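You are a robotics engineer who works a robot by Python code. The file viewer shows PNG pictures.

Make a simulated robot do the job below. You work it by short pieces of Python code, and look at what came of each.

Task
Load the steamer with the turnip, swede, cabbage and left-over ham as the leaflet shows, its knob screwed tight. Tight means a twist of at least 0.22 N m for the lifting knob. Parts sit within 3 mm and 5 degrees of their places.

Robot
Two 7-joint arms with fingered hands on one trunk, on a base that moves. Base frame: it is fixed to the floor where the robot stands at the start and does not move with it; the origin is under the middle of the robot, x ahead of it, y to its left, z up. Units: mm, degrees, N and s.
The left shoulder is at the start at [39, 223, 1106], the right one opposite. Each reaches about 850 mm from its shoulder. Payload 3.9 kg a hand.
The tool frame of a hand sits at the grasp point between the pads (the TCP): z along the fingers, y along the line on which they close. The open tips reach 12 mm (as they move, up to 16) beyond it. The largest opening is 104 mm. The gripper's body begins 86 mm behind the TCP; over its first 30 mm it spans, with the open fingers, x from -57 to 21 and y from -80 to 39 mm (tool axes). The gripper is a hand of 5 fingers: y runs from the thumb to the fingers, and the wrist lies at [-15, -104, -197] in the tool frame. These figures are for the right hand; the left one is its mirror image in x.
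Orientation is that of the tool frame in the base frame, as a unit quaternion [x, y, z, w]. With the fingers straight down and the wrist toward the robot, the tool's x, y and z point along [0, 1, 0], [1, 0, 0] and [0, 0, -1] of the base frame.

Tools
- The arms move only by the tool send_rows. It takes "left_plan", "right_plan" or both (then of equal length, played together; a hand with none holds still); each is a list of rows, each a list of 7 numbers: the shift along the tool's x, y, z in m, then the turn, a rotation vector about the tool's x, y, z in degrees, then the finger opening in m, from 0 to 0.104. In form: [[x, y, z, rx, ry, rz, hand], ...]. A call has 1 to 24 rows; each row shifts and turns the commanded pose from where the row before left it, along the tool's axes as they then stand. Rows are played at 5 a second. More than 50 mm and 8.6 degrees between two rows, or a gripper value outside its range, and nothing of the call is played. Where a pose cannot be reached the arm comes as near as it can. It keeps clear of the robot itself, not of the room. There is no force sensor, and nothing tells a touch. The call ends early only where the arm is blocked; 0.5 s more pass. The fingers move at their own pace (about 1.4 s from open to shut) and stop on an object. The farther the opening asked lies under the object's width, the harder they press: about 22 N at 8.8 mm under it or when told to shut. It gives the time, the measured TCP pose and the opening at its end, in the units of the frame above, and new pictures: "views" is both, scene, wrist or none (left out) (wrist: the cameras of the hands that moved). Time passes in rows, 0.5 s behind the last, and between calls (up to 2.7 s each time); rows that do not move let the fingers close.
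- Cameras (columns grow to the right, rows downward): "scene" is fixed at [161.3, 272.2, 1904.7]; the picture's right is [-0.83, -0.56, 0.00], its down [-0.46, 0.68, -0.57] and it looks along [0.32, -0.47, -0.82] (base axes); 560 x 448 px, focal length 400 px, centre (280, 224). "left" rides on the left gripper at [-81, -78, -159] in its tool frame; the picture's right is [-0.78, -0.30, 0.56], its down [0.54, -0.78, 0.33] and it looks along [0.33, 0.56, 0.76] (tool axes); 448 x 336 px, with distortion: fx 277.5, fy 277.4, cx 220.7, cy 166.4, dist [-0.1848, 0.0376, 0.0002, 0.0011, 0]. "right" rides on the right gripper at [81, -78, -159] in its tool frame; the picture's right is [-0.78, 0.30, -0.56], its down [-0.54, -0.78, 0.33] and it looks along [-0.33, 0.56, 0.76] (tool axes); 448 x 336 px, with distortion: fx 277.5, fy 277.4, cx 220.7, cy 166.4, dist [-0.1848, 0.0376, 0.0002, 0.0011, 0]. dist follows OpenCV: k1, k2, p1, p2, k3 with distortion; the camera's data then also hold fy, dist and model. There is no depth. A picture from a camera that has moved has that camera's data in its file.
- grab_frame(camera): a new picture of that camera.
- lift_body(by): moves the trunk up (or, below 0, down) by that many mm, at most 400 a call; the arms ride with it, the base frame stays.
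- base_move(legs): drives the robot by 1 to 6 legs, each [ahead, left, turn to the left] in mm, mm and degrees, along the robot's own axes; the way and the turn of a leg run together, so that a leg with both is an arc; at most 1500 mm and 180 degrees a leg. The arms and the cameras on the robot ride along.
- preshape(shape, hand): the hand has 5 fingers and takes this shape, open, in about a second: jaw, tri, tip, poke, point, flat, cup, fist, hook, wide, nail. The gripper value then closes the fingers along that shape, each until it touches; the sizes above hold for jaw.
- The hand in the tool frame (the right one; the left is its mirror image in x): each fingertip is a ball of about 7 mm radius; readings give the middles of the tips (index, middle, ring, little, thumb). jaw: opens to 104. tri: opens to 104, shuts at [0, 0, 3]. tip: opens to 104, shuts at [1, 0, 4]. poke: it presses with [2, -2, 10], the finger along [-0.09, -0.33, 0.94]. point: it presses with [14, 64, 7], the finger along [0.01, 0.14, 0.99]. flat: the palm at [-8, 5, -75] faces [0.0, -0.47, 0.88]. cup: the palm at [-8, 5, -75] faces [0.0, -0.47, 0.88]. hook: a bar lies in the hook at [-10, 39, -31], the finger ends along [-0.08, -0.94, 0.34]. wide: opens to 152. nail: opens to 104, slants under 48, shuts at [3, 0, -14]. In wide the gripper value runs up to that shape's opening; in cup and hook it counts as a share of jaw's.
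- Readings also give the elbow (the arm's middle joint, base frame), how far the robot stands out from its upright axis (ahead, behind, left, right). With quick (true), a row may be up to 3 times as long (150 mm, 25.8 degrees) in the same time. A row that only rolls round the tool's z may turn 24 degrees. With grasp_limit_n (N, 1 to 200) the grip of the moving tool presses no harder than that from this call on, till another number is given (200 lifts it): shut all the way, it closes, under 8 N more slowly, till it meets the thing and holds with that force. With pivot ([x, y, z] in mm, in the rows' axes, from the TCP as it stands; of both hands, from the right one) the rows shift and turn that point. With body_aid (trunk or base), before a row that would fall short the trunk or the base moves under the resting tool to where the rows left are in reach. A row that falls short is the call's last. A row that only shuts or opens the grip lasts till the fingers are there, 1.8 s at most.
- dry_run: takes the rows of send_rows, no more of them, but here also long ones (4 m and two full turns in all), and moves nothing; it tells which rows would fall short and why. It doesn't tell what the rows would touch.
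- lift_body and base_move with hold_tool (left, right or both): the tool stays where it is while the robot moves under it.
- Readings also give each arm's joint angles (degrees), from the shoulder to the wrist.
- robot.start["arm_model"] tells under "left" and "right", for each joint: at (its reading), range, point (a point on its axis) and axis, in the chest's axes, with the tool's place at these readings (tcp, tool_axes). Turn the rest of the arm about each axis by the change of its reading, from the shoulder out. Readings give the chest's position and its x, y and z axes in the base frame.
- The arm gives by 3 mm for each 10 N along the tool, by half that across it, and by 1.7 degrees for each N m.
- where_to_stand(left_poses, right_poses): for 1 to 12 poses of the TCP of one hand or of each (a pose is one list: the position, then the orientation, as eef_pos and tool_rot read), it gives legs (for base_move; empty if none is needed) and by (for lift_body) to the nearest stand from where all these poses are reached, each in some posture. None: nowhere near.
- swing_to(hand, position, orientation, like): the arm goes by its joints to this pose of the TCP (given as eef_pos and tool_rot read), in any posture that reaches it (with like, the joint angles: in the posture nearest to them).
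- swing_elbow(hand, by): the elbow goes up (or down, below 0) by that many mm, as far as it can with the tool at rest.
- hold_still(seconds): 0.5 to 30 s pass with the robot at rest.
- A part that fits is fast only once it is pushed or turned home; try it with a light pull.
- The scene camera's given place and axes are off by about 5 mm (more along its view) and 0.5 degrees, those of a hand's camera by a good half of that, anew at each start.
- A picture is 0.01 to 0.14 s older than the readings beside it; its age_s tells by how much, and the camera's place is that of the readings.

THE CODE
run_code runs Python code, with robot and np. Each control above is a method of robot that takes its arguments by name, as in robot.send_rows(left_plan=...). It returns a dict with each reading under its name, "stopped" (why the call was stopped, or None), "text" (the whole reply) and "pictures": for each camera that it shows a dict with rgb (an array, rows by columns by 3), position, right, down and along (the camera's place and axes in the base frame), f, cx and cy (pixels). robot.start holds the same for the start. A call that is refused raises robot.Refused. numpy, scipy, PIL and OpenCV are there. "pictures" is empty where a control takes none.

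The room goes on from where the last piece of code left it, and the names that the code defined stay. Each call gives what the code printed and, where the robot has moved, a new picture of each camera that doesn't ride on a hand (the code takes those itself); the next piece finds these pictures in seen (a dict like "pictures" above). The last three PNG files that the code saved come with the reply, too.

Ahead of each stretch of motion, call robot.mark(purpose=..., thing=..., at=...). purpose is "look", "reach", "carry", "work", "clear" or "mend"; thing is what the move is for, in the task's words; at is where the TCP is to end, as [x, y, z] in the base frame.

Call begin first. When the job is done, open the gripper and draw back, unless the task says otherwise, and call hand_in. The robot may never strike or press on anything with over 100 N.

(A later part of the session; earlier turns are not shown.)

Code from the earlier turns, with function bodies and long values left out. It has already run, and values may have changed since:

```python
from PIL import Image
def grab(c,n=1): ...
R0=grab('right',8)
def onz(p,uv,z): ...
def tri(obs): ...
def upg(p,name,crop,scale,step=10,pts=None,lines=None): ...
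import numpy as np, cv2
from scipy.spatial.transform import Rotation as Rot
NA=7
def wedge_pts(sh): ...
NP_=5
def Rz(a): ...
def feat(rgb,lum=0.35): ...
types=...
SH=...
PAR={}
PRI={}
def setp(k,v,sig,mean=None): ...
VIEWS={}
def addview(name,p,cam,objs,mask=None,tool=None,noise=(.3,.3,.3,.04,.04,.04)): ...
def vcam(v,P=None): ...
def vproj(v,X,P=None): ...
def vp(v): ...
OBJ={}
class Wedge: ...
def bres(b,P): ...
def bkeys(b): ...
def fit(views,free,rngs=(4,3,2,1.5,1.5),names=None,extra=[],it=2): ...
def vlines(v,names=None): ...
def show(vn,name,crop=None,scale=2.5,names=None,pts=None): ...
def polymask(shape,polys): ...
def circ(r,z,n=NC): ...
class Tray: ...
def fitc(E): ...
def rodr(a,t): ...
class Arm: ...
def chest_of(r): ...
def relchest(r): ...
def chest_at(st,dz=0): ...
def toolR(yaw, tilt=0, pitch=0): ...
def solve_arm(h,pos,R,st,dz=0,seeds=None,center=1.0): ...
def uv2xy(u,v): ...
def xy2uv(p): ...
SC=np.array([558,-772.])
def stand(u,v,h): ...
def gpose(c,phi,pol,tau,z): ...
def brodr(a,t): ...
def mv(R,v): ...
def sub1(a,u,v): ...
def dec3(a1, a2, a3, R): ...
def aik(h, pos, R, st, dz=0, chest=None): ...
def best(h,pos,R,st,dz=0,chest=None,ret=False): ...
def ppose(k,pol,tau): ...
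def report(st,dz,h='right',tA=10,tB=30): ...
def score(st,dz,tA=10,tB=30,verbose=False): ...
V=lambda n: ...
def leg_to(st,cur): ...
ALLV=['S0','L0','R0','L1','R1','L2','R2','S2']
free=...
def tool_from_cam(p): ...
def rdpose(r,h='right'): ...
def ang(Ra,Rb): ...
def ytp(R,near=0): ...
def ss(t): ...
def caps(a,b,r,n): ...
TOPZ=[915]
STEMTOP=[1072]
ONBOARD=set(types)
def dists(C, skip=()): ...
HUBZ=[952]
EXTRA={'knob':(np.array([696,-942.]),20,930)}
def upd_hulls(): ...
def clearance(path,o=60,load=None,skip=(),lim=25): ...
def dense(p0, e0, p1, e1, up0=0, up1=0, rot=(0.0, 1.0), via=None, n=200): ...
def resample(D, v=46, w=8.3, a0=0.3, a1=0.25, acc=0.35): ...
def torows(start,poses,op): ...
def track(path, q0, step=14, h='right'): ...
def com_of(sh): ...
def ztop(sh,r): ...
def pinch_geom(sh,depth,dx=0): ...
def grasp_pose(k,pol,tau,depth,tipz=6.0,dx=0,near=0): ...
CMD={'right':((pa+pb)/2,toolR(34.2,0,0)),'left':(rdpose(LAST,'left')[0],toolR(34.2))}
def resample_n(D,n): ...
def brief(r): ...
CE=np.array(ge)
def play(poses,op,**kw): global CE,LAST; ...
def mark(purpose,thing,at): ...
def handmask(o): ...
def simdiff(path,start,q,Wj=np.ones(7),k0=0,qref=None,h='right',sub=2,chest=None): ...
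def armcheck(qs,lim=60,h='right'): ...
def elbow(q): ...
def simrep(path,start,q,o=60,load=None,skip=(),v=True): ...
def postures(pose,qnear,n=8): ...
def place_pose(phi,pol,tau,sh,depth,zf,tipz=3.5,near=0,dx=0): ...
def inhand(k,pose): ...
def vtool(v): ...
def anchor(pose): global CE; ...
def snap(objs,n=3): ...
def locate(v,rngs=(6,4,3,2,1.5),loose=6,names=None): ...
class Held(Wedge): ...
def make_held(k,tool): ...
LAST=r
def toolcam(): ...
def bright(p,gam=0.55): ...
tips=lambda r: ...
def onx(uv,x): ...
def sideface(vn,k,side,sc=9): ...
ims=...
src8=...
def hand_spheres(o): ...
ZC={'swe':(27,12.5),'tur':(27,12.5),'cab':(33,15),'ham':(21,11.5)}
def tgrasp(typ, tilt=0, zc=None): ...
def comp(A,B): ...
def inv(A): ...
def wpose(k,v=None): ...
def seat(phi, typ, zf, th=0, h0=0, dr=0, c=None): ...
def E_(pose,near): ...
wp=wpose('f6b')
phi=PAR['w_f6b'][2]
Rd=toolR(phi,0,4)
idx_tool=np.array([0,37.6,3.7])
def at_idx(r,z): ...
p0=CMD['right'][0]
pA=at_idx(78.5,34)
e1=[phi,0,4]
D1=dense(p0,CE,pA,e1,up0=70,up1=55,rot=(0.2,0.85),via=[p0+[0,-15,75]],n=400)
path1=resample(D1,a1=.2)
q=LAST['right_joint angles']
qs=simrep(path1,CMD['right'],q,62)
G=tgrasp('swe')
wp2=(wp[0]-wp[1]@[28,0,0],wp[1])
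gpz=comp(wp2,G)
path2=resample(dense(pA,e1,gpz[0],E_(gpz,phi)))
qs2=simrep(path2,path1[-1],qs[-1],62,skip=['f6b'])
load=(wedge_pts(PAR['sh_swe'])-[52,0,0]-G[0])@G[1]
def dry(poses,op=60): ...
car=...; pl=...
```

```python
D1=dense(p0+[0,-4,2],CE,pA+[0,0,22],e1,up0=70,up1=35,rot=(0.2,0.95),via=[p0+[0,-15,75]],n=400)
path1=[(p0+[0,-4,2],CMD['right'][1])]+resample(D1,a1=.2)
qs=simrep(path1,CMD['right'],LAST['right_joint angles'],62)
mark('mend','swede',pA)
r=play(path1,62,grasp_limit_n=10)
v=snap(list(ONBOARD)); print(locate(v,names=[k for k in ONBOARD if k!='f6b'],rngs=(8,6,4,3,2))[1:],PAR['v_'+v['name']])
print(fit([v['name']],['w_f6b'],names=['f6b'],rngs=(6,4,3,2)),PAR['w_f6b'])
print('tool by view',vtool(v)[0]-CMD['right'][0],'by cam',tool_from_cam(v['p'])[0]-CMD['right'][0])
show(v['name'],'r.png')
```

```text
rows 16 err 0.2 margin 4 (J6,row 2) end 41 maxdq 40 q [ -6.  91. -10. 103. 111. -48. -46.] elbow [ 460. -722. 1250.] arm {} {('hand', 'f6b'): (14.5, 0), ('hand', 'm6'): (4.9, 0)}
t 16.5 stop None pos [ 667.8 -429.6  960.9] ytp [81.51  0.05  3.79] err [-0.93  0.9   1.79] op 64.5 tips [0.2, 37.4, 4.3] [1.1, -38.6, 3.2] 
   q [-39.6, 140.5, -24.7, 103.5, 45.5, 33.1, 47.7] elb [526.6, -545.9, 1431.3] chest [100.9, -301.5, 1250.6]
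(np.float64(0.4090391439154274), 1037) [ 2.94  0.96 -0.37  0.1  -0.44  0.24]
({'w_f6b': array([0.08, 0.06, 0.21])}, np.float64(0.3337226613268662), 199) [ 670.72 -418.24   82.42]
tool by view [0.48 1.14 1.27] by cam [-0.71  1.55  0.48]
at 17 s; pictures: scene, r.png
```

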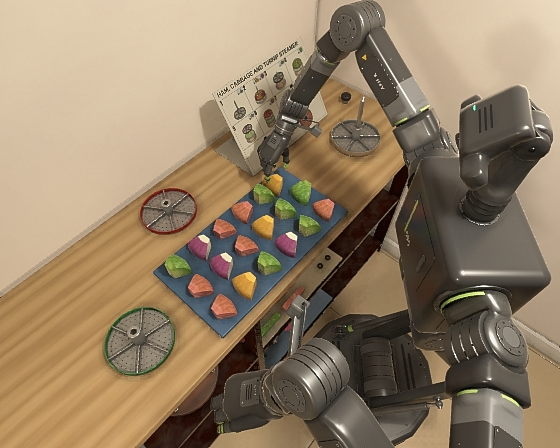

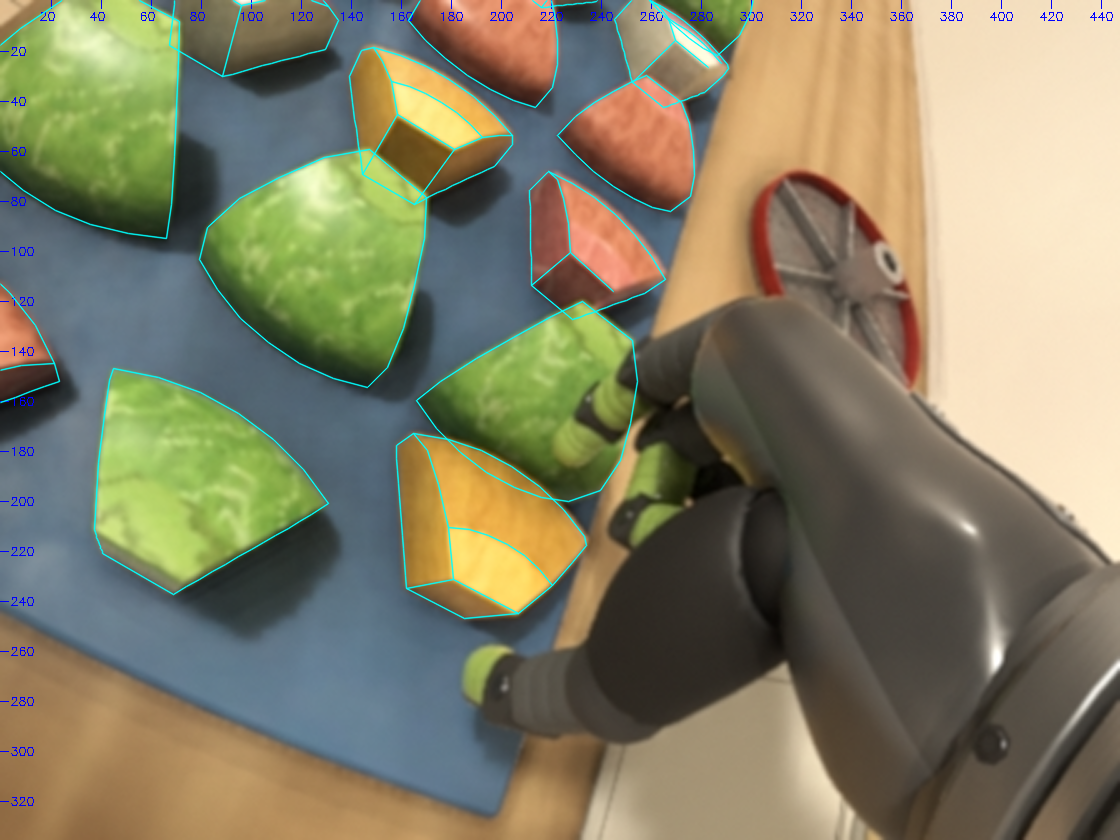

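```python
S7=grab('scene',8)
ALLV.append(v['name']); free+=['v_'+v['name'],'w_f6b']
sd,med,n=fit(ALLV,free,rngs=(2,1.5)); print(med)
for k in ['w_f6b','w_f5']+free[18:26]+['v_R3','v_R4','v_R7']: print(k,PAR[k],sd[k])
anchor(vtool(v)); wp=wpose('f6b'); phi=PAR['w_f6b'][2]; Rd=toolR(phi,0,4); idx_tool=np.array([0.2,37.4,4.3])
pA=at_idx(78.3,34); pB=at_idx(78.3-32,34); pC=at_idx(78.3-32+13,35); e1=[phi,0,4]
path=resample(dense(CMD['right'][0],CE,pA,e1),a1=.15)
path+=[(pA+(pB-pA)*f,Rd) for f in (0.1,0.3,0.55,0.8,0.95,1.0)]+[(pB+(pC-pB)*f,Rd) for f in (0.5,1.0)]
print([(p[0]-pA).round(1) for p in path])
mark('mend','swede',pC)
r=play(path,62)
v=snap(list(ONBOARD-{'f6b'})+['f6c']); types['f6c']='swe'
setp('w_f6c',np.r_[wp[0][:2]-(wp[1]@[29,0,0])[:2],phi],[10,10,10]); OBJ['f6c']=Wedge('f6c','swe','zb')
print(locate(v,names=[k for k in ONBOARD if k!='f6b'])[1:],PAR['v_'+v['name']])
print(fit([v['name']],['w_f6c'],names=['f6c'],rngs=(10,8,6,4,3,2)),PAR['w_f6c'])
show(v['name'],'r.png')
```

```text
0.16555716036695345
w_f6b [ 669.67 -419.54   82.49] [0.68 1.14 0.26]
w_f5 [ 676.33 -361.04  -99.26] [0.64 0.85 0.16]
sh_tur [28.95  3.67 82.61 39.2  47.73 18.53  5.1   4.25 29.73] [1.5  0.74 1.42 0.25 1.45 0.35 0.37 0.53 0.21]
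sh_swe [28.84  3.69 82.59 39.64 47.06 18.46  5.78  3.72 29.78] [0.96 0.47 0.91 0.14 0.93 0.29 0.24 0.28 0.14]
sh_cab [26.24  2.67 79.9  51.81 44.85 21.1   7.74  5.27 29.98] [0.6  0.29 0.58 0.14 0.65 0.2  0.16 0.21 0.09]
sh_ham [27.32  3.11 81.05 31.48 44.7  18.01  2.69  2.58 29.9 ] [1.18 0.59 1.12 0.19 2.26 0.23 0.43 0.48 0.17]
zb [896.17] [1.42]
cam_scene [-0.91  0.19 -3.19  0.16 -0.49 -0.84] [1.87 1.73 2.09 0.07 0.09 0.1 ]
cam_left [ 0.44 -1.54  0.06  0.   -0.02 -0.  ] [1.14 0.97 1.32 0.09 0.08 0.1 ]
cam_right [ 1.62 -2.48 -4.11 -0.15 -0.01 -0.15] [1.12 0.74 0.99 0.08 0.06 0.09]
v_R3 [-0.06  0.61  0.52 -0.06 -0.05 -0.03] [0.43 0.46 0.44 0.07 0.07 0.06]
v_R4 [-1.17  0.7   0.05 -0.18  0.14 -0.07] [0.43 0.45 0.47 0.07 0.07 0.06]
v_R7 [ 0.68 -0.28 -0.66  0.02 -0.12  0.15] [0.53 0.61 0.51 0.06 0.06 0.05]
[array([-0.4,  0.8, 14.9]), array([-0.1,  0.3,  4.9]), array([0., 0., 0.]), array([-0.4, -3.2,  0. ]), array([-1.3, -9.5,  0. ]), array([ -2.3, -17.4,   0. ]), array([ -3.3, -25.4,   0. ]), array([ -4. , -30.1,   0. ]), array([ -4.2, -31.7,   0. ]), array([ -3.3, -25.3,   0.5]), array([ -2.5, -18.8,   1. ])]
t 19.2 stop None pos [ 666.2 -450.9  938.7] ytp [82.31  0.04  4.02] err [ 0.21 -1.88  0.63] op 64.5 tips [0.2, 37.4, 4.3] [1.1, -38.6, 3.2] 
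   q [-40.3, 134.6, -24.1, 101.7, 39.6, 31.7, 47.9] elb [527.2, -570.7, 1409.3] chest [101.9, -301.7, 1249.9]
(np.float64(0.21948193037363167), 918) [ 0.48  2.64  0.15  0.13 -0.22  0.22]
({'w_f6c': array([0.07, 0.06, 0.2 ])}, np.float64(0.2052829413337911), 180) [ 665.57 -447.95   82.97]
at 19 s; pictures: scene, r.png
```

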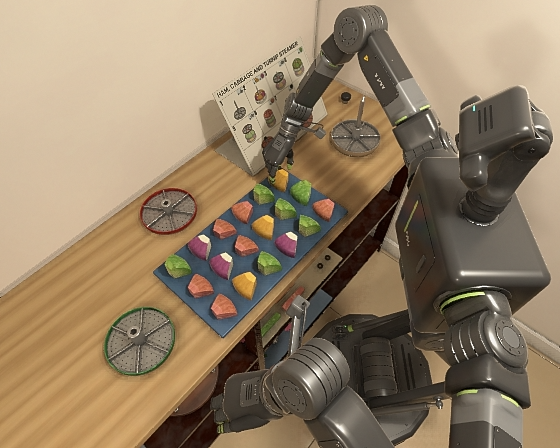

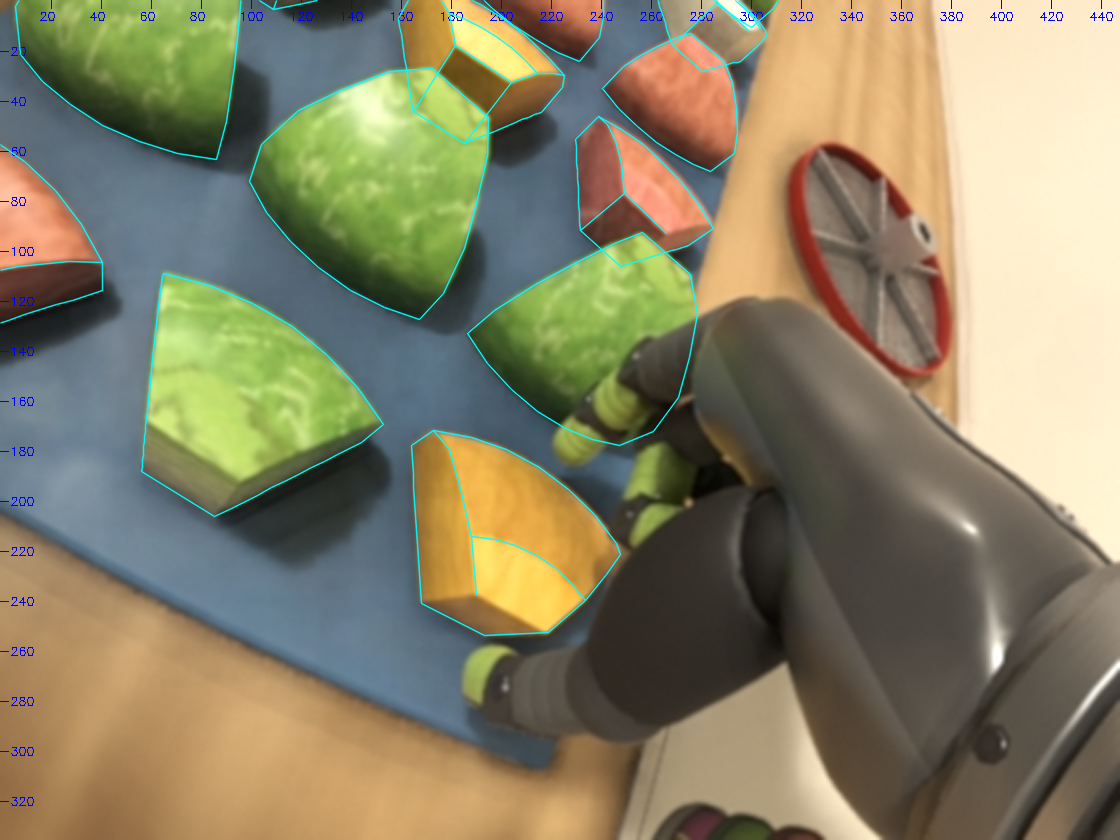

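```python
import copy
ONBOARD.discard('f6b'); ONBOARD.add('f6c'); upd_hulls()
ALLV.append(v['name']); free+=['v_'+v['name'],'w_f6c']
def feat2(rgb,gam,lum):
    f=255*(rgb/255.)**gam*(1.0 if gam==1 else 1.0); Y=f.mean(2)
    return np.stack([lum*Y*1.7,(f[...,0]-f[...,2])/1.41,(f[...,1]*2-f[...,0]-f[...,2])/2.45],-1)
P0=copy.deepcopy(PAR)
for gam,lum in ((1,.35),(1,1.),(2.2,.35),(2.2,1.)):
    for k in P0: PAR[k]=P0[k].copy()
    for vv in VIEWS.values(): vv['F']=feat2(vv['p']['rgb'],gam,lum)
    sd,med,n=fit(ALLV,free,rngs=(1.5,1.5),it=1)
    print(gam,lum,round(med,3),n,'zb',PAR['zb'],'cam',PAR['cam_right'])
    for t in SH: print('   ',t,PAR['sh_'+t],'len',round(PAR['sh_'+t][2]-PAR['sh_'+t][0],2))
    print('   ',PAR['ts_g'],PAR['ts_r'],PAR['t_g'],PAR['t_r'])
```

```text
1 0.35 0.167 12708 zb [895.96] cam [ 1.3  -1.94 -4.13 -0.15 -0.04 -0.07]
    tur [28.94  3.68 82.63 39.2  47.74 18.55  5.16  4.03 29.74] len 53.69
    swe [28.93  3.65 82.68 39.56 47.17 18.68  5.5   3.68 29.67] len 53.75
    cab [26.59  2.88 80.25 51.89 45.19 21.15  7.72  5.27 30.02] len 53.66
    ham [28.45  3.67 82.13 31.54 46.25 18.35  2.53  2.48 29.86] len 53.68
    [88.95 10.21  3.47 -1.43 15.57 64.57  7.39 18.  ] [88.76 10.83  4.75  1.8  16.06 44.61  6.91 18.  ] [657.77 194.65   0.04 883.43] [ 893.04 -151.67    3.62  883.55]
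1 1.0 0.194 12693 zb [895.85] cam [ 1.42 -1.94 -4.01 -0.16 -0.07 -0.03]
    tur [28.54  3.69 82.41 39.27 47.43 18.78  4.89  3.92 29.8 ] len 53.87
    swe [28.74  3.59 82.65 39.63 47.09 18.62  5.65  3.82 29.68] len 53.91
    cab [26.25  2.77 80.1  52.   44.73 21.03  7.9   5.36 30.06] len 53.85
    ham [27.27  3.09 81.16 31.74 45.96 18.47  2.66  2.42 29.79] len 53.89
    [88.23 12.23  2.43 -0.6  15.58 66.28  7.4  18.  ] [88.79 11.12  4.24  0.85 16.05 45.33  6.91 18.  ] [657.87 194.46   0.07 881.99] [ 892.81 -151.89    3.47  883.11]
2.2 0.35 0.23 12169 zb [895.87] cam [ 1.45 -2.31 -3.48 -0.17 -0.11 -0.05]
    tur [30.58  4.88 83.56 39.1  48.68 17.99  5.26  3.79 29.8 ] len 52.98
    swe [31.01  5.18 84.07 39.57 48.99 18.75  5.3   3.58 30.05] len 53.06
    cab [26.83  3.23 80.32 52.02 45.3  20.73  7.8   5.51 30.21] len 53.5
    ham [30.48  5.41 82.89 31.49 47.15 18.82  2.15  2.48 30.43] len 52.41
    [89.07 13.28  3.84 -0.78 15.5  66.48  7.71 18.  ] [88.06 14.38  5.54  5.29 15.93 48.14  7.43 18.  ] [657.88 194.47  -0.18 881.4 ] [ 892.56 -151.61    3.61  879.96]
2.2 1.0 0.234 12227 zb [895.87] cam [ 1.48 -2.16 -3.47 -0.17 -0.12 -0.03]
    tur [29.8   4.56 83.18 39.26 48.21 18.28  5.    3.76 29.82] len 53.38
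    swe [30.74  4.98 84.01 39.57 48.8  18.55  5.41  3.71 29.98] len 53.27
    cab [26.72  3.18 80.41 52.   45.1  20.57  7.96  5.61 30.2 ] len 53.69
    ham [29.62  4.76 82.6  31.63 46.82 18.55  2.36  2.49 30.2 ] len 52.99
    [88.1  15.48  2.22 -0.14 15.49 68.07  7.74 18.  ] [88.58 13.26  4.48  1.95 15.91 47.01  7.44 18.  ] [657.75 194.22  -0.23 880.16] [ 892.42 -151.85    3.78  881.35]
at 19 s; pictures: none, as the robot has not moved
```

```python
for k in P0: PAR[k]=P0[k].copy()
for vv in VIEWS.values(): vv['F']=feat(vv['p']['rgb'])
sd,med,n=fit(ALLV,free,rngs=(1.5,),it=2)
upd_hulls(); anchor(vtool(v)); G=tgrasp('swe'); gpz=comp(wpose('f6c'),G); ge=E_(gpz,83); print(CMD['right'][0],gpz[0],ge)
path=resample(dense(CMD['right'][0],CE,gpz[0],ge),a1=.2); print(clearance(path,62))
mark('reach','swede',gpz[0])
r=play(path,62)
v=snap(list(ONBOARD)); print(locate(v)[1:],'tool by view',vtool(v)[0]-gpz[0],ytp(vtool(v)[1],83)-ge); vg=v
def tips_in(k,v):
    t,R=wpose(k,v); pt,Rt=vtool(v); return (np.array(v['rd']['right_fingertips'])[[0,4]]@Rt.T+pt-t)@R+[52,0,0]
print(tips_in('f6c',v))
Hn=make_held('f6c',vtool(v))
r=play([CMD['right']],0,grasp_limit_n=10)
ONBOARD.discard('f6c')
v=snap(list(ONBOARD)+[Hn]); locate(v,names=list(ONBOARD)); sd,med,n=fit([v['name']],['w_'+Hn],names=[Hn]); print(PAR['w_'+Hn],sd,med,n); print(tips_in(Hn,v))
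show(v['name'],'r.png',(120,110,320,320),4.5)
```

```text
[ 664.88 -449.54  937.05] [ 665.7  -442.97  918.86] [82.99 -0.   11.38]
{('hand', 'f5'): (0.7, 2), ('hand', 'f6c'): (1.6, 1), ('hand', 'table'): (13.8, 2)}
t 20.3 stop None pos [ 665.8 -446.4  920.6] ytp [83.12  0.35 11.59] err [ 0.1  -3.43  1.74] op 64.5 tips [0.2, 37.4, 4.3] [1.1, -38.6, 3.2] 
   q [-45.9, 138.8, -19.5, 101.4, 35.2, 25.8, 54.9] elb [540.4, -537.4, 1405.9] chest [102.0, -301.9, 1250.3]
(np.float64(0.253678686271925), 956) tool by view [-0.35 -1.01 -0.22] [0.15 0.24 0.21]
[[91.56  0.47 10.96]
 [17.33  1.25 27.3 ]]
t 21.4 stop None pos [ 665.8 -446.3  920.6] ytp [83.11  0.23 11.49] err [ 0.1  -3.33  1.74] op 51.3 tips [0.7, 31.9, 3.9] [-0.1, -33.4, 3.0] 
   q [-45.9, 138.7, -19.5, 101.4, 35.2, 25.7, 54.8] elb [537.3, -540.0, 1405.7] chest [102.0, -301.7, 1250.3]
[ 0.1  -0.37 -2.12 -0.41  0.22 -0.29] {'w_Hf6c': array([0.22, 0.23, 0.72, 0.34, 0.3 , 0.25])} 0.12667980302950546 131
[[86.19  1.56 14.7 ]
 [22.36  0.24 28.46]]
at 21 s; pictures: scene, r.png
```

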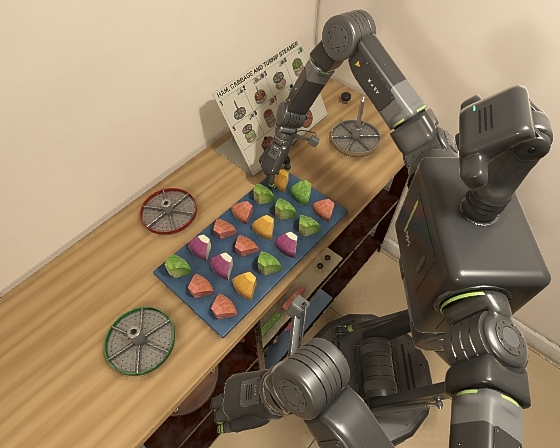

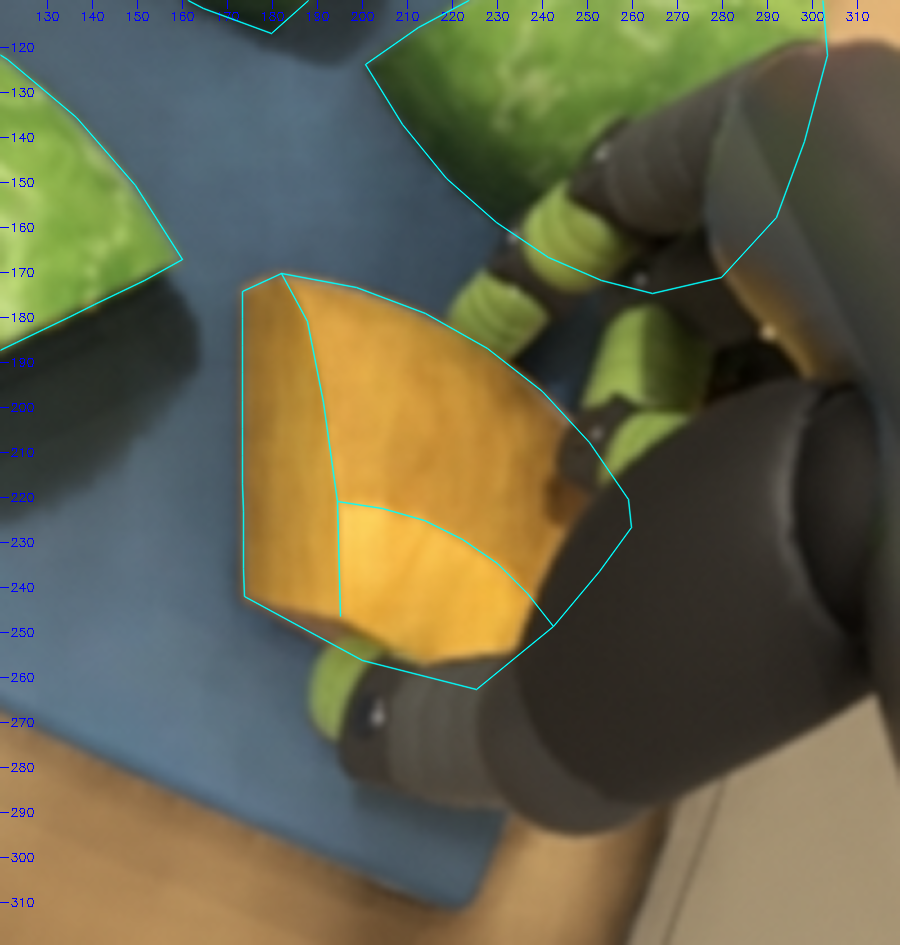

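```python
v['objs']=list(ONBOARD)+['f6d']; types['f6d']='swe'; setp('w_f6d',PAR['w_f6c'],[5,5,5]); OBJ['f6d']=Wedge('f6d','swe','zb')
fit([v['name']],['w_f6d'],names=['f6d'],rngs=(3,2,1.5)); print(PAR['w_f6d'],tips_in('f6d',v))
Hn=make_held('f6d',vtool(v)); PRI['w_'+Hn]=(np.zeros(6),np.array([1,1,1.,4,4,4]))
anchor(vtool(v)); p0,Rg=CMD['right']
mark('carry','swede',p0+[0,0,30])
r=play([(p0+[0,-.5*z/6,z],Rg) for z in (5,16,30)],0)
v=snap(list(ONBOARD)+[Hn]); locate(v,names=list(ONBOARD)); sd,med,n=fit([v['name']],['w_'+Hn],names=[Hn]); print(PAR['w_'+Hn],sd,med,n); print(tips_in(Hn,v))
show(v['name'],'r.png',(120,110,320,320),4.5)
setp('ts_b',[88.5,22,4,13,16,62,6.5,18],[1.5,6,1,6,1,8,1,3]); setp('t_b',[560,-772,37,884],[20,20,30,2]); OBJ['b']=Tray('b','ts_b',use=(0,6))
addview('S7',S7,'scene',['b']); VIEWS['R3']['objs'].append('b'); VIEWS['R4']['objs'].append('b')
show('S7','s.png',(322,85,392,165),12,['b']); show('R3','l.png',(225,265,335,336),9,['b'])
```

```text
[ 664.97 -448.32   82.81] [[86.76  1.05 12.79]
 [22.95 -0.07 26.67]]
t 22.5 stop None pos [ 665.6 -447.3  949.3] ytp [83.24  0.45 11.47] err [ 0.31 -0.76  0.38] op 50.0 tips [0.7, 31.9, 3.9] [-0.3, -31.6, 2.8] 
   q [-39.2, 139.1, -21.9, 103.3, 27.2, 27.1, 62.6] elb [524.3, -550.5, 1430.7] chest [101.5, -302.1, 1250.0]
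[ 0.26  0.03 -0.17 -0.78  1.16 -0.64] {'w_Hf6d': array([0.17, 0.19, 0.56, 0.35, 0.29, 0.26])} 0.16663883735102694 123
[[86.72  1.54 13.62]
 [24.47 -0.65 26.06]]
at 22 s; pictures: scene, r.png, s.png, l.png
```

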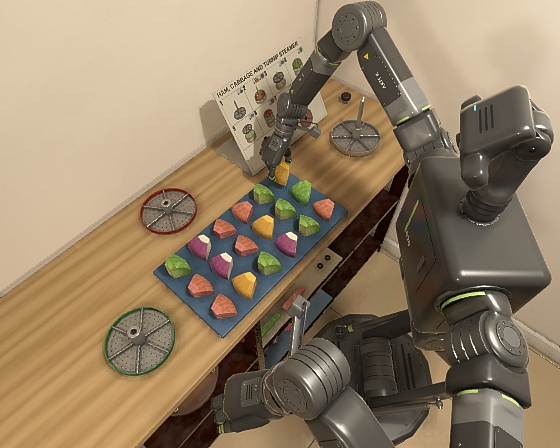

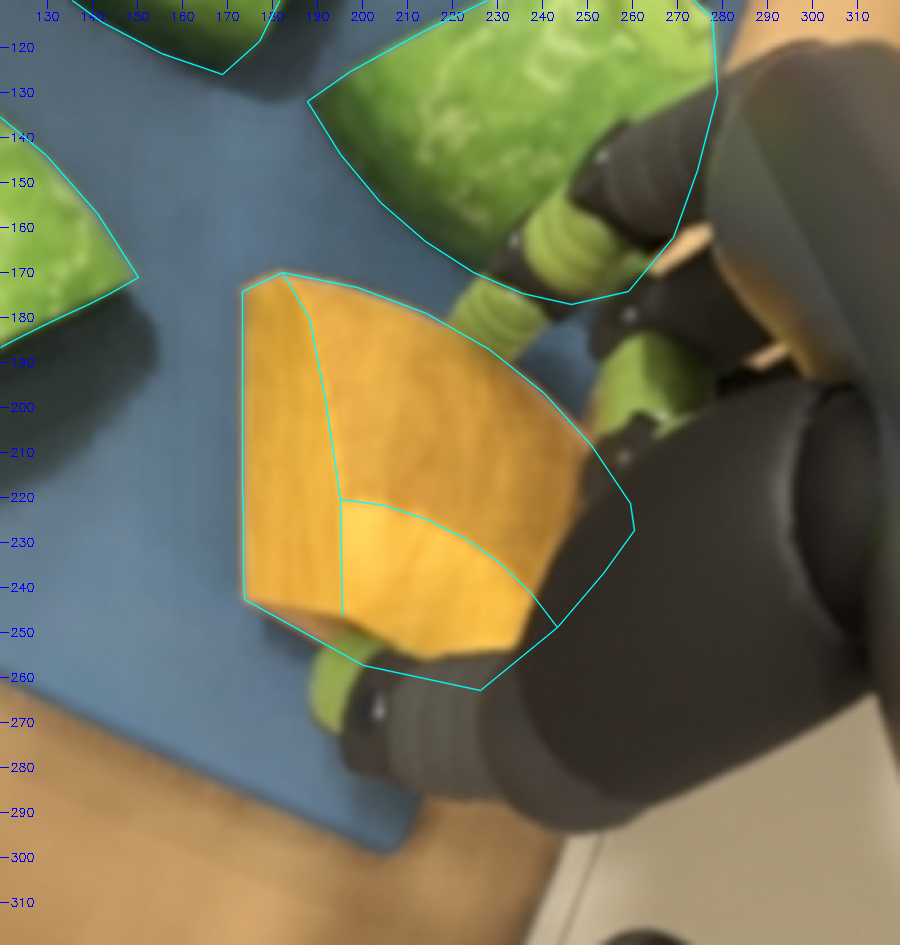

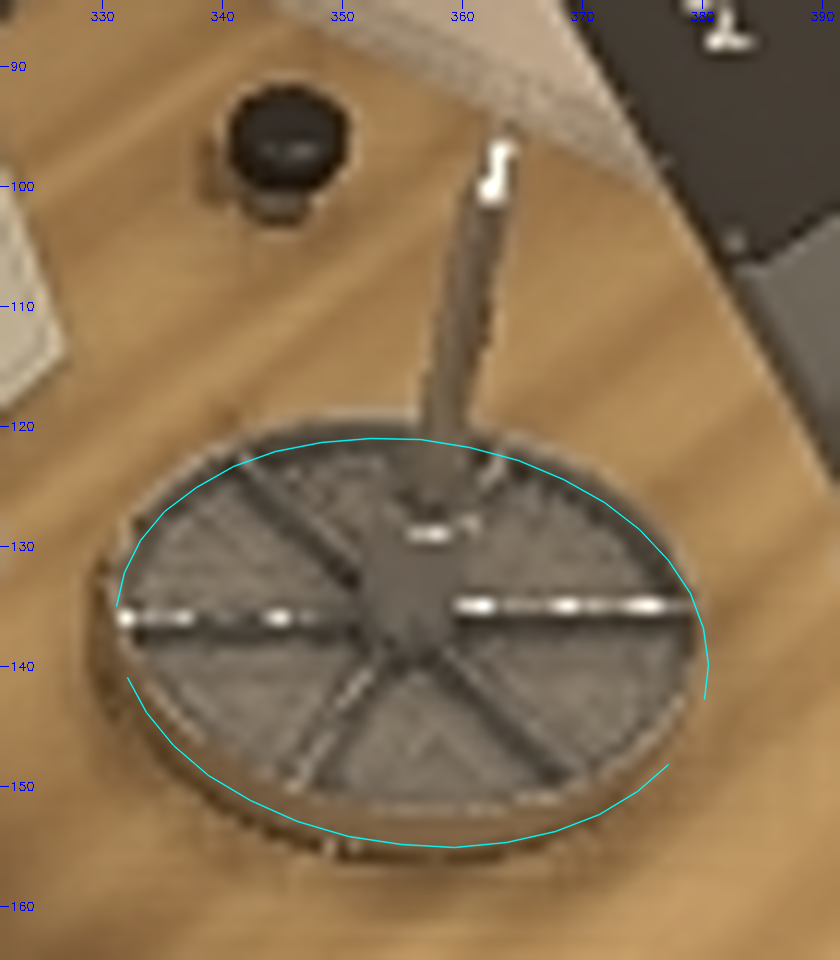

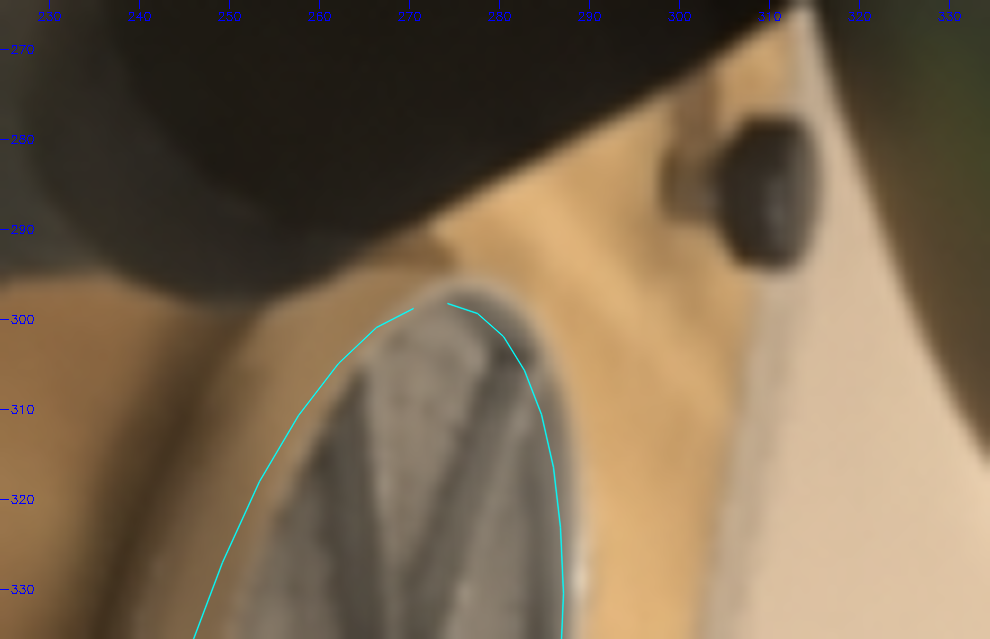

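```python
OBJ['b'].use=(0,2); PAR['ts_b'][1]=28; PRI['ts_b'][0][1]=28
m=polymask(R0['rgb'].shape,[[(0,0),(448,0),(448,270),(310,275),(272,293),(0,293)]]); 
mk3,mk4=VIEWS['R3']['mask'],VIEWS['R4']['mask']; VIEWS['R3']['mask']=m; VIEWS['R4']['mask']=m
sd,med,n=fit(['S7','R3','R4'],['t_b','ts_b'],names=['b'],rngs=(4,3,2,1.5)); print(PAR['t_b'],PAR['ts_b'],sd,med,n)
VIEWS['R3']['mask'],VIEWS['R4']['mask']=mk3,mk4
SC=PAR['t_b'][:2].copy(); vS=vp(VIEWS['S7'])
hs=np.arange(900,1100); uvs=vproj(VIEWS['S7'],np.c_[np.tile(SC,(200,1)),hs])
for nm,uv in (('tip',(363.4,95.5)),('shoulder',(362.3,101.3)),('hub top',(358,125.5))): i=np.linalg.norm(uvs-uv,axis=1).argmin(); print(nm,hs[i],uvs[i])
E=np.array([onz(vS,uv,884+PAR['ts_b'][1]) for uv in [(331.8,135.8),(341.7,122.7),(363.5,122.5),(379,135),(346,150)]]); print(np.degrees(np.arctan2(E[:,1]-SC[1],E[:,0]-SC[0]))%60)
print('knob',tri([(vS,(345.5,96)),(vp(VIEWS['R3']),(310.5,286))]))
show('S7','s.png',(322,85,392,165),10,['b']); show('R3','l.png',(225,265,335,336),7,['b'])
```

```text
[ 564.6  -775.81   32.14  883.68] [88.05 25.15  3.23 13.   16.   62.    6.5  18.  ] {'t_b': array([0.51, 1.12, 3.86, 1.9 ]), 'ts_b': array([0.5 , 1.94, 0.78, 6.  , 1.  , 8.  , 1.  , 3.  ])} 0.31632446516141544 136
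tip 1082 [363.53  95.57]
shoulder 1059 [362.33 101.4 ]
hub top 957 [357.4  125.39]
[35.55 36.69 36.76 37.53 35.97]
knob (array([ 705.79, -952.87,  908.74]), [array([0., 0.]), array([ 0. , -0.1])])
at 22 s; pictures: s.png, l.png
```

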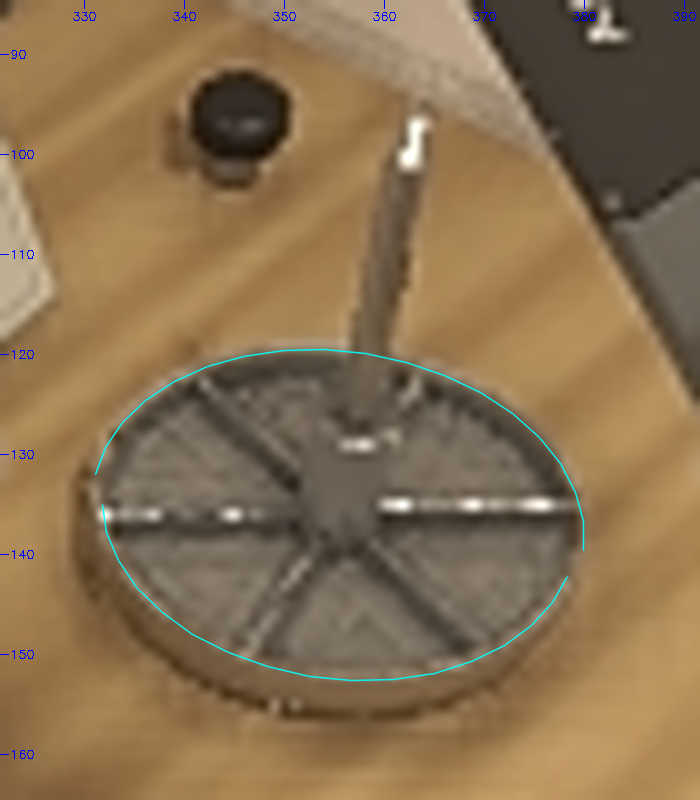

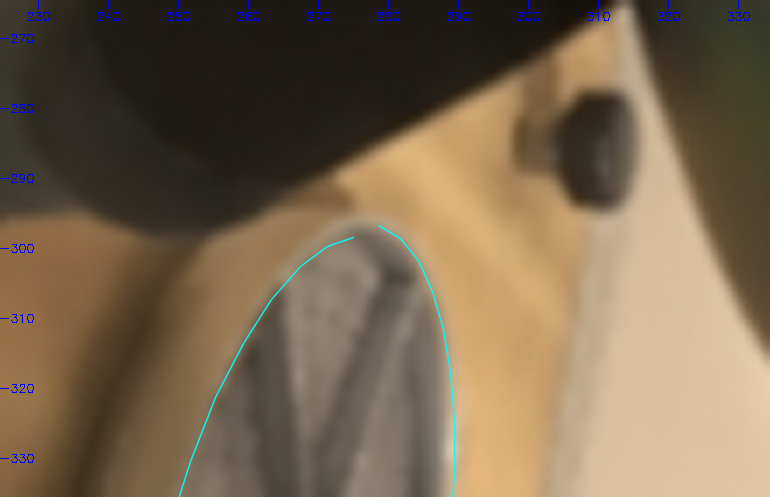

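```python
STEMTOP[0]=1083; HUBZ[0]=957; TOPZ[0]=909; EXTRA['knob']=(np.array([706,-953.]),20,922)
def heldG(n): R,t=OBJ[n].rel(PAR); return inv((t,R))     # tool pose in the wedge frame
def loadpts(n): R,t=OBJ[n].rel(PAR); return (wedge_pts(PAR['sh_'+OBJ[n].typ])-[52,0,0])@R.T+t
anchor(vtool(v)); G=heldG(Hn)
hv=comp(seat(126.5,'swe',900,8,45,10),G); he=E_(hv,126.5); print(hv[0],he)
car=resample(dense(CMD['right'][0],CE,hv[0],he,up0=40,up1=25,rot=(0.05,0.9),n=400),v=42); qs=simrep(car,CMD['right'],LAST['right_joint angles'],53,loadpts(Hn)); print([p[0].round() for p in car])
if dry(car):
    mark('carry','swede',comp(seat(126.5,'swe',900,8,5,0),G)[0])
    r=play(car,0)
    v=snap(['b',Hn],5); sd,med,n=fit([v['name']],['w_'+Hn],names=[Hn]); print(PAR['w_'+Hn],med,n)
    show(v['name'],'r.png',None,2.8); upg(seen['scene'],'s.png',(310,40,430,170),7)
    S8=grab('scene',4); upg(S8,'s.png',(310,40,430,170),7)
```

```text
[ 523.06 -720.05  971.64] [127.44  -0.56  18.31]
 rows 11 err 0.0 margin 6 (J2,row 1) end 14 maxdq 7 q [-14. 133. -71. 106.   3.  45.   7.] elbow [ 447. -638. 1454.] arm {} {}
[array([ 663., -449.,  962.]), array([ 653., -470.,  973.]), array([ 636., -502.,  980.]), array([ 618., -537.,  984.]), array([ 599., -573.,  987.]), array([ 581., -608.,  988.]), array([ 563., -643.,  988.]), array([ 546., -676.,  987.]), array([ 533., -700.,  985.]), array([ 525., -716.,  980.]), array([ 523., -720.,  972.])]
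DRY: every row is in reach
t 25.8 stop None pos [ 523.9 -720.3  973.1] ytp [127.48  -0.76  18.35] err [ 0.84 -0.25  1.46] op 49.4 tips [0.0, 31.7, 2.6] [-1.3, -32.4, 3.4] 
   q [-2.6, 131.2, -72.2, 106.1, -11.3, 45.1, 19.8] elb [419.8, -667.9, 1451.7] chest [101.4, -303.8, 1251.4]
[ 0.35 -1.5  -1.52  0.87  2.57 -0.13] 0.19676607932822107 119
at 26 s; pictures: scene, r.png, s.png
```

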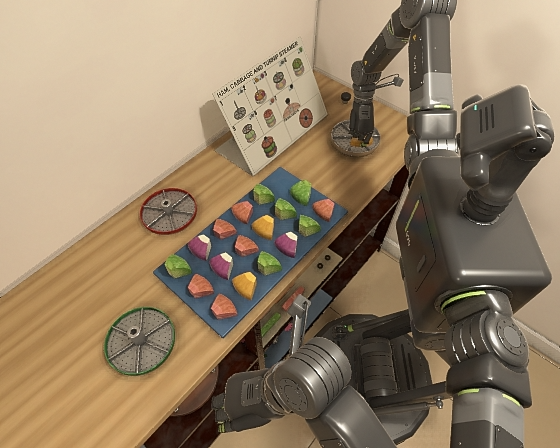

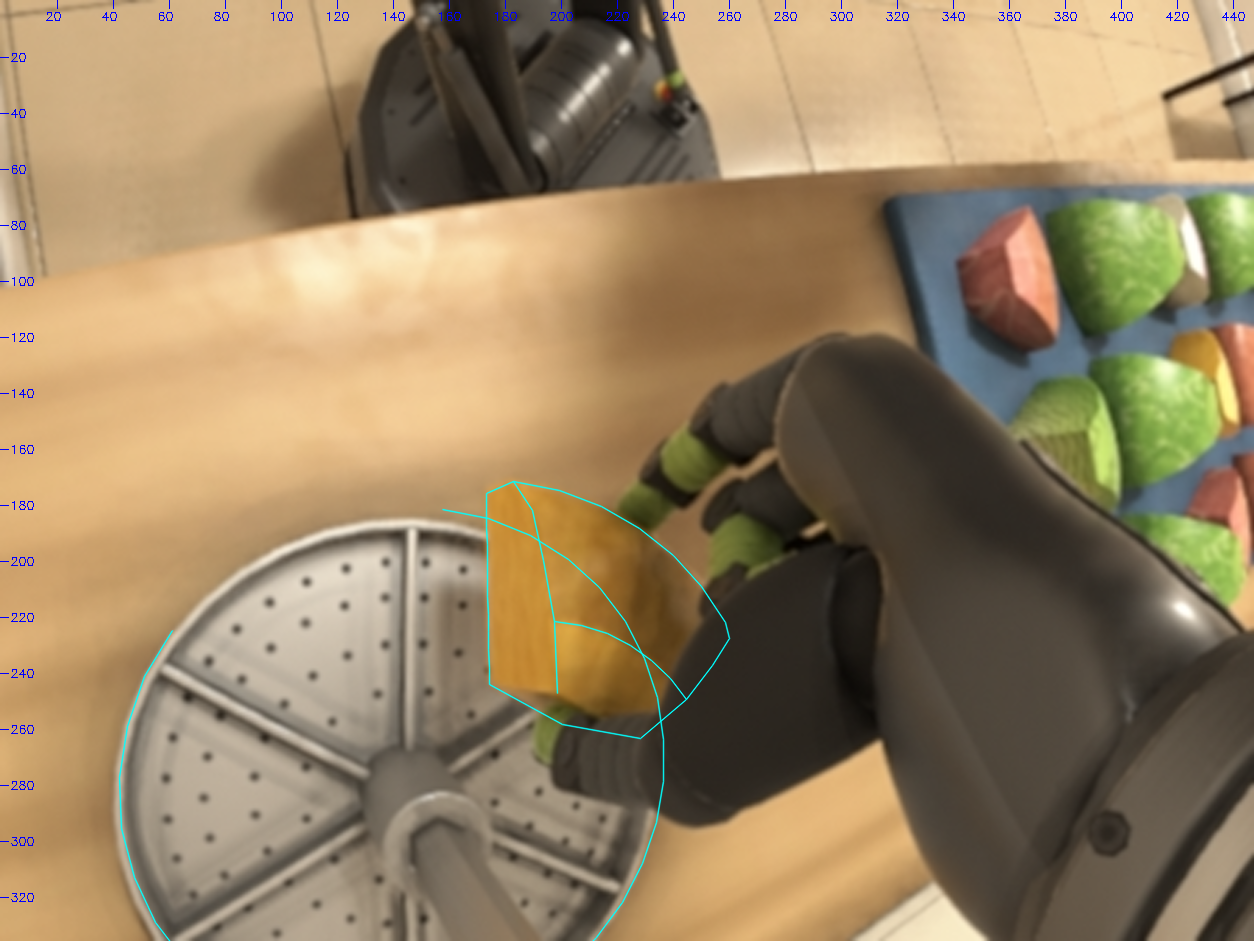

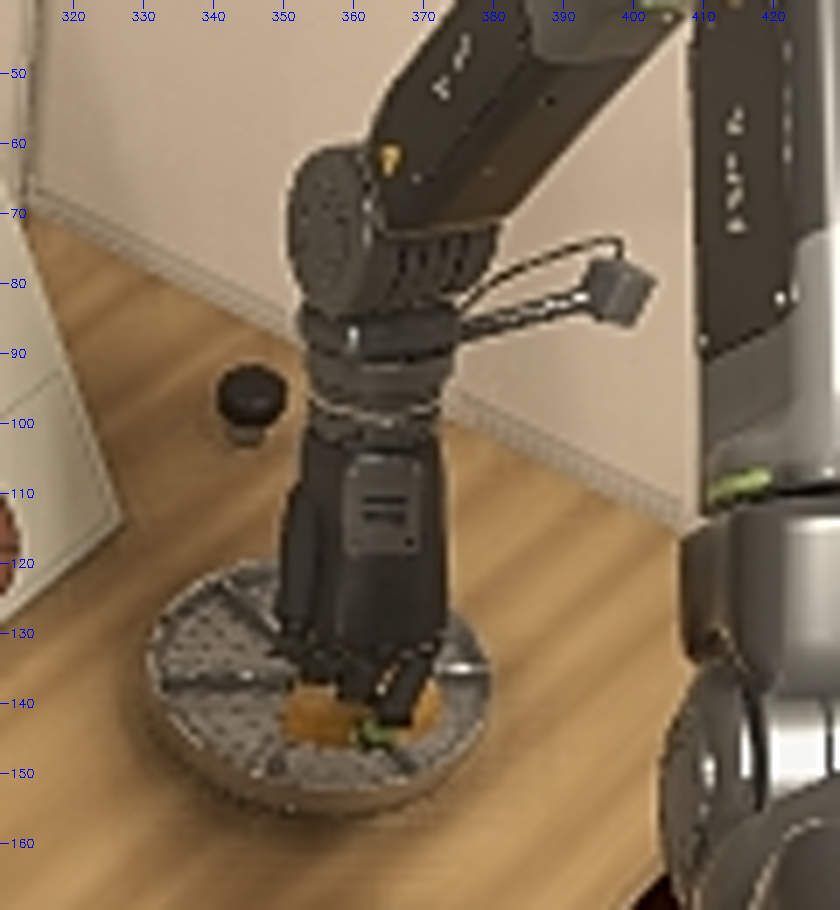

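```python
upg(v['p'],'r.png',(30,170,250,336),6); vh=v; print(v['name'],vcam(v)[1])
```

```text
R12 [ 472.8  -785.69 1152.92]
at 26 s; pictures: r.png
```

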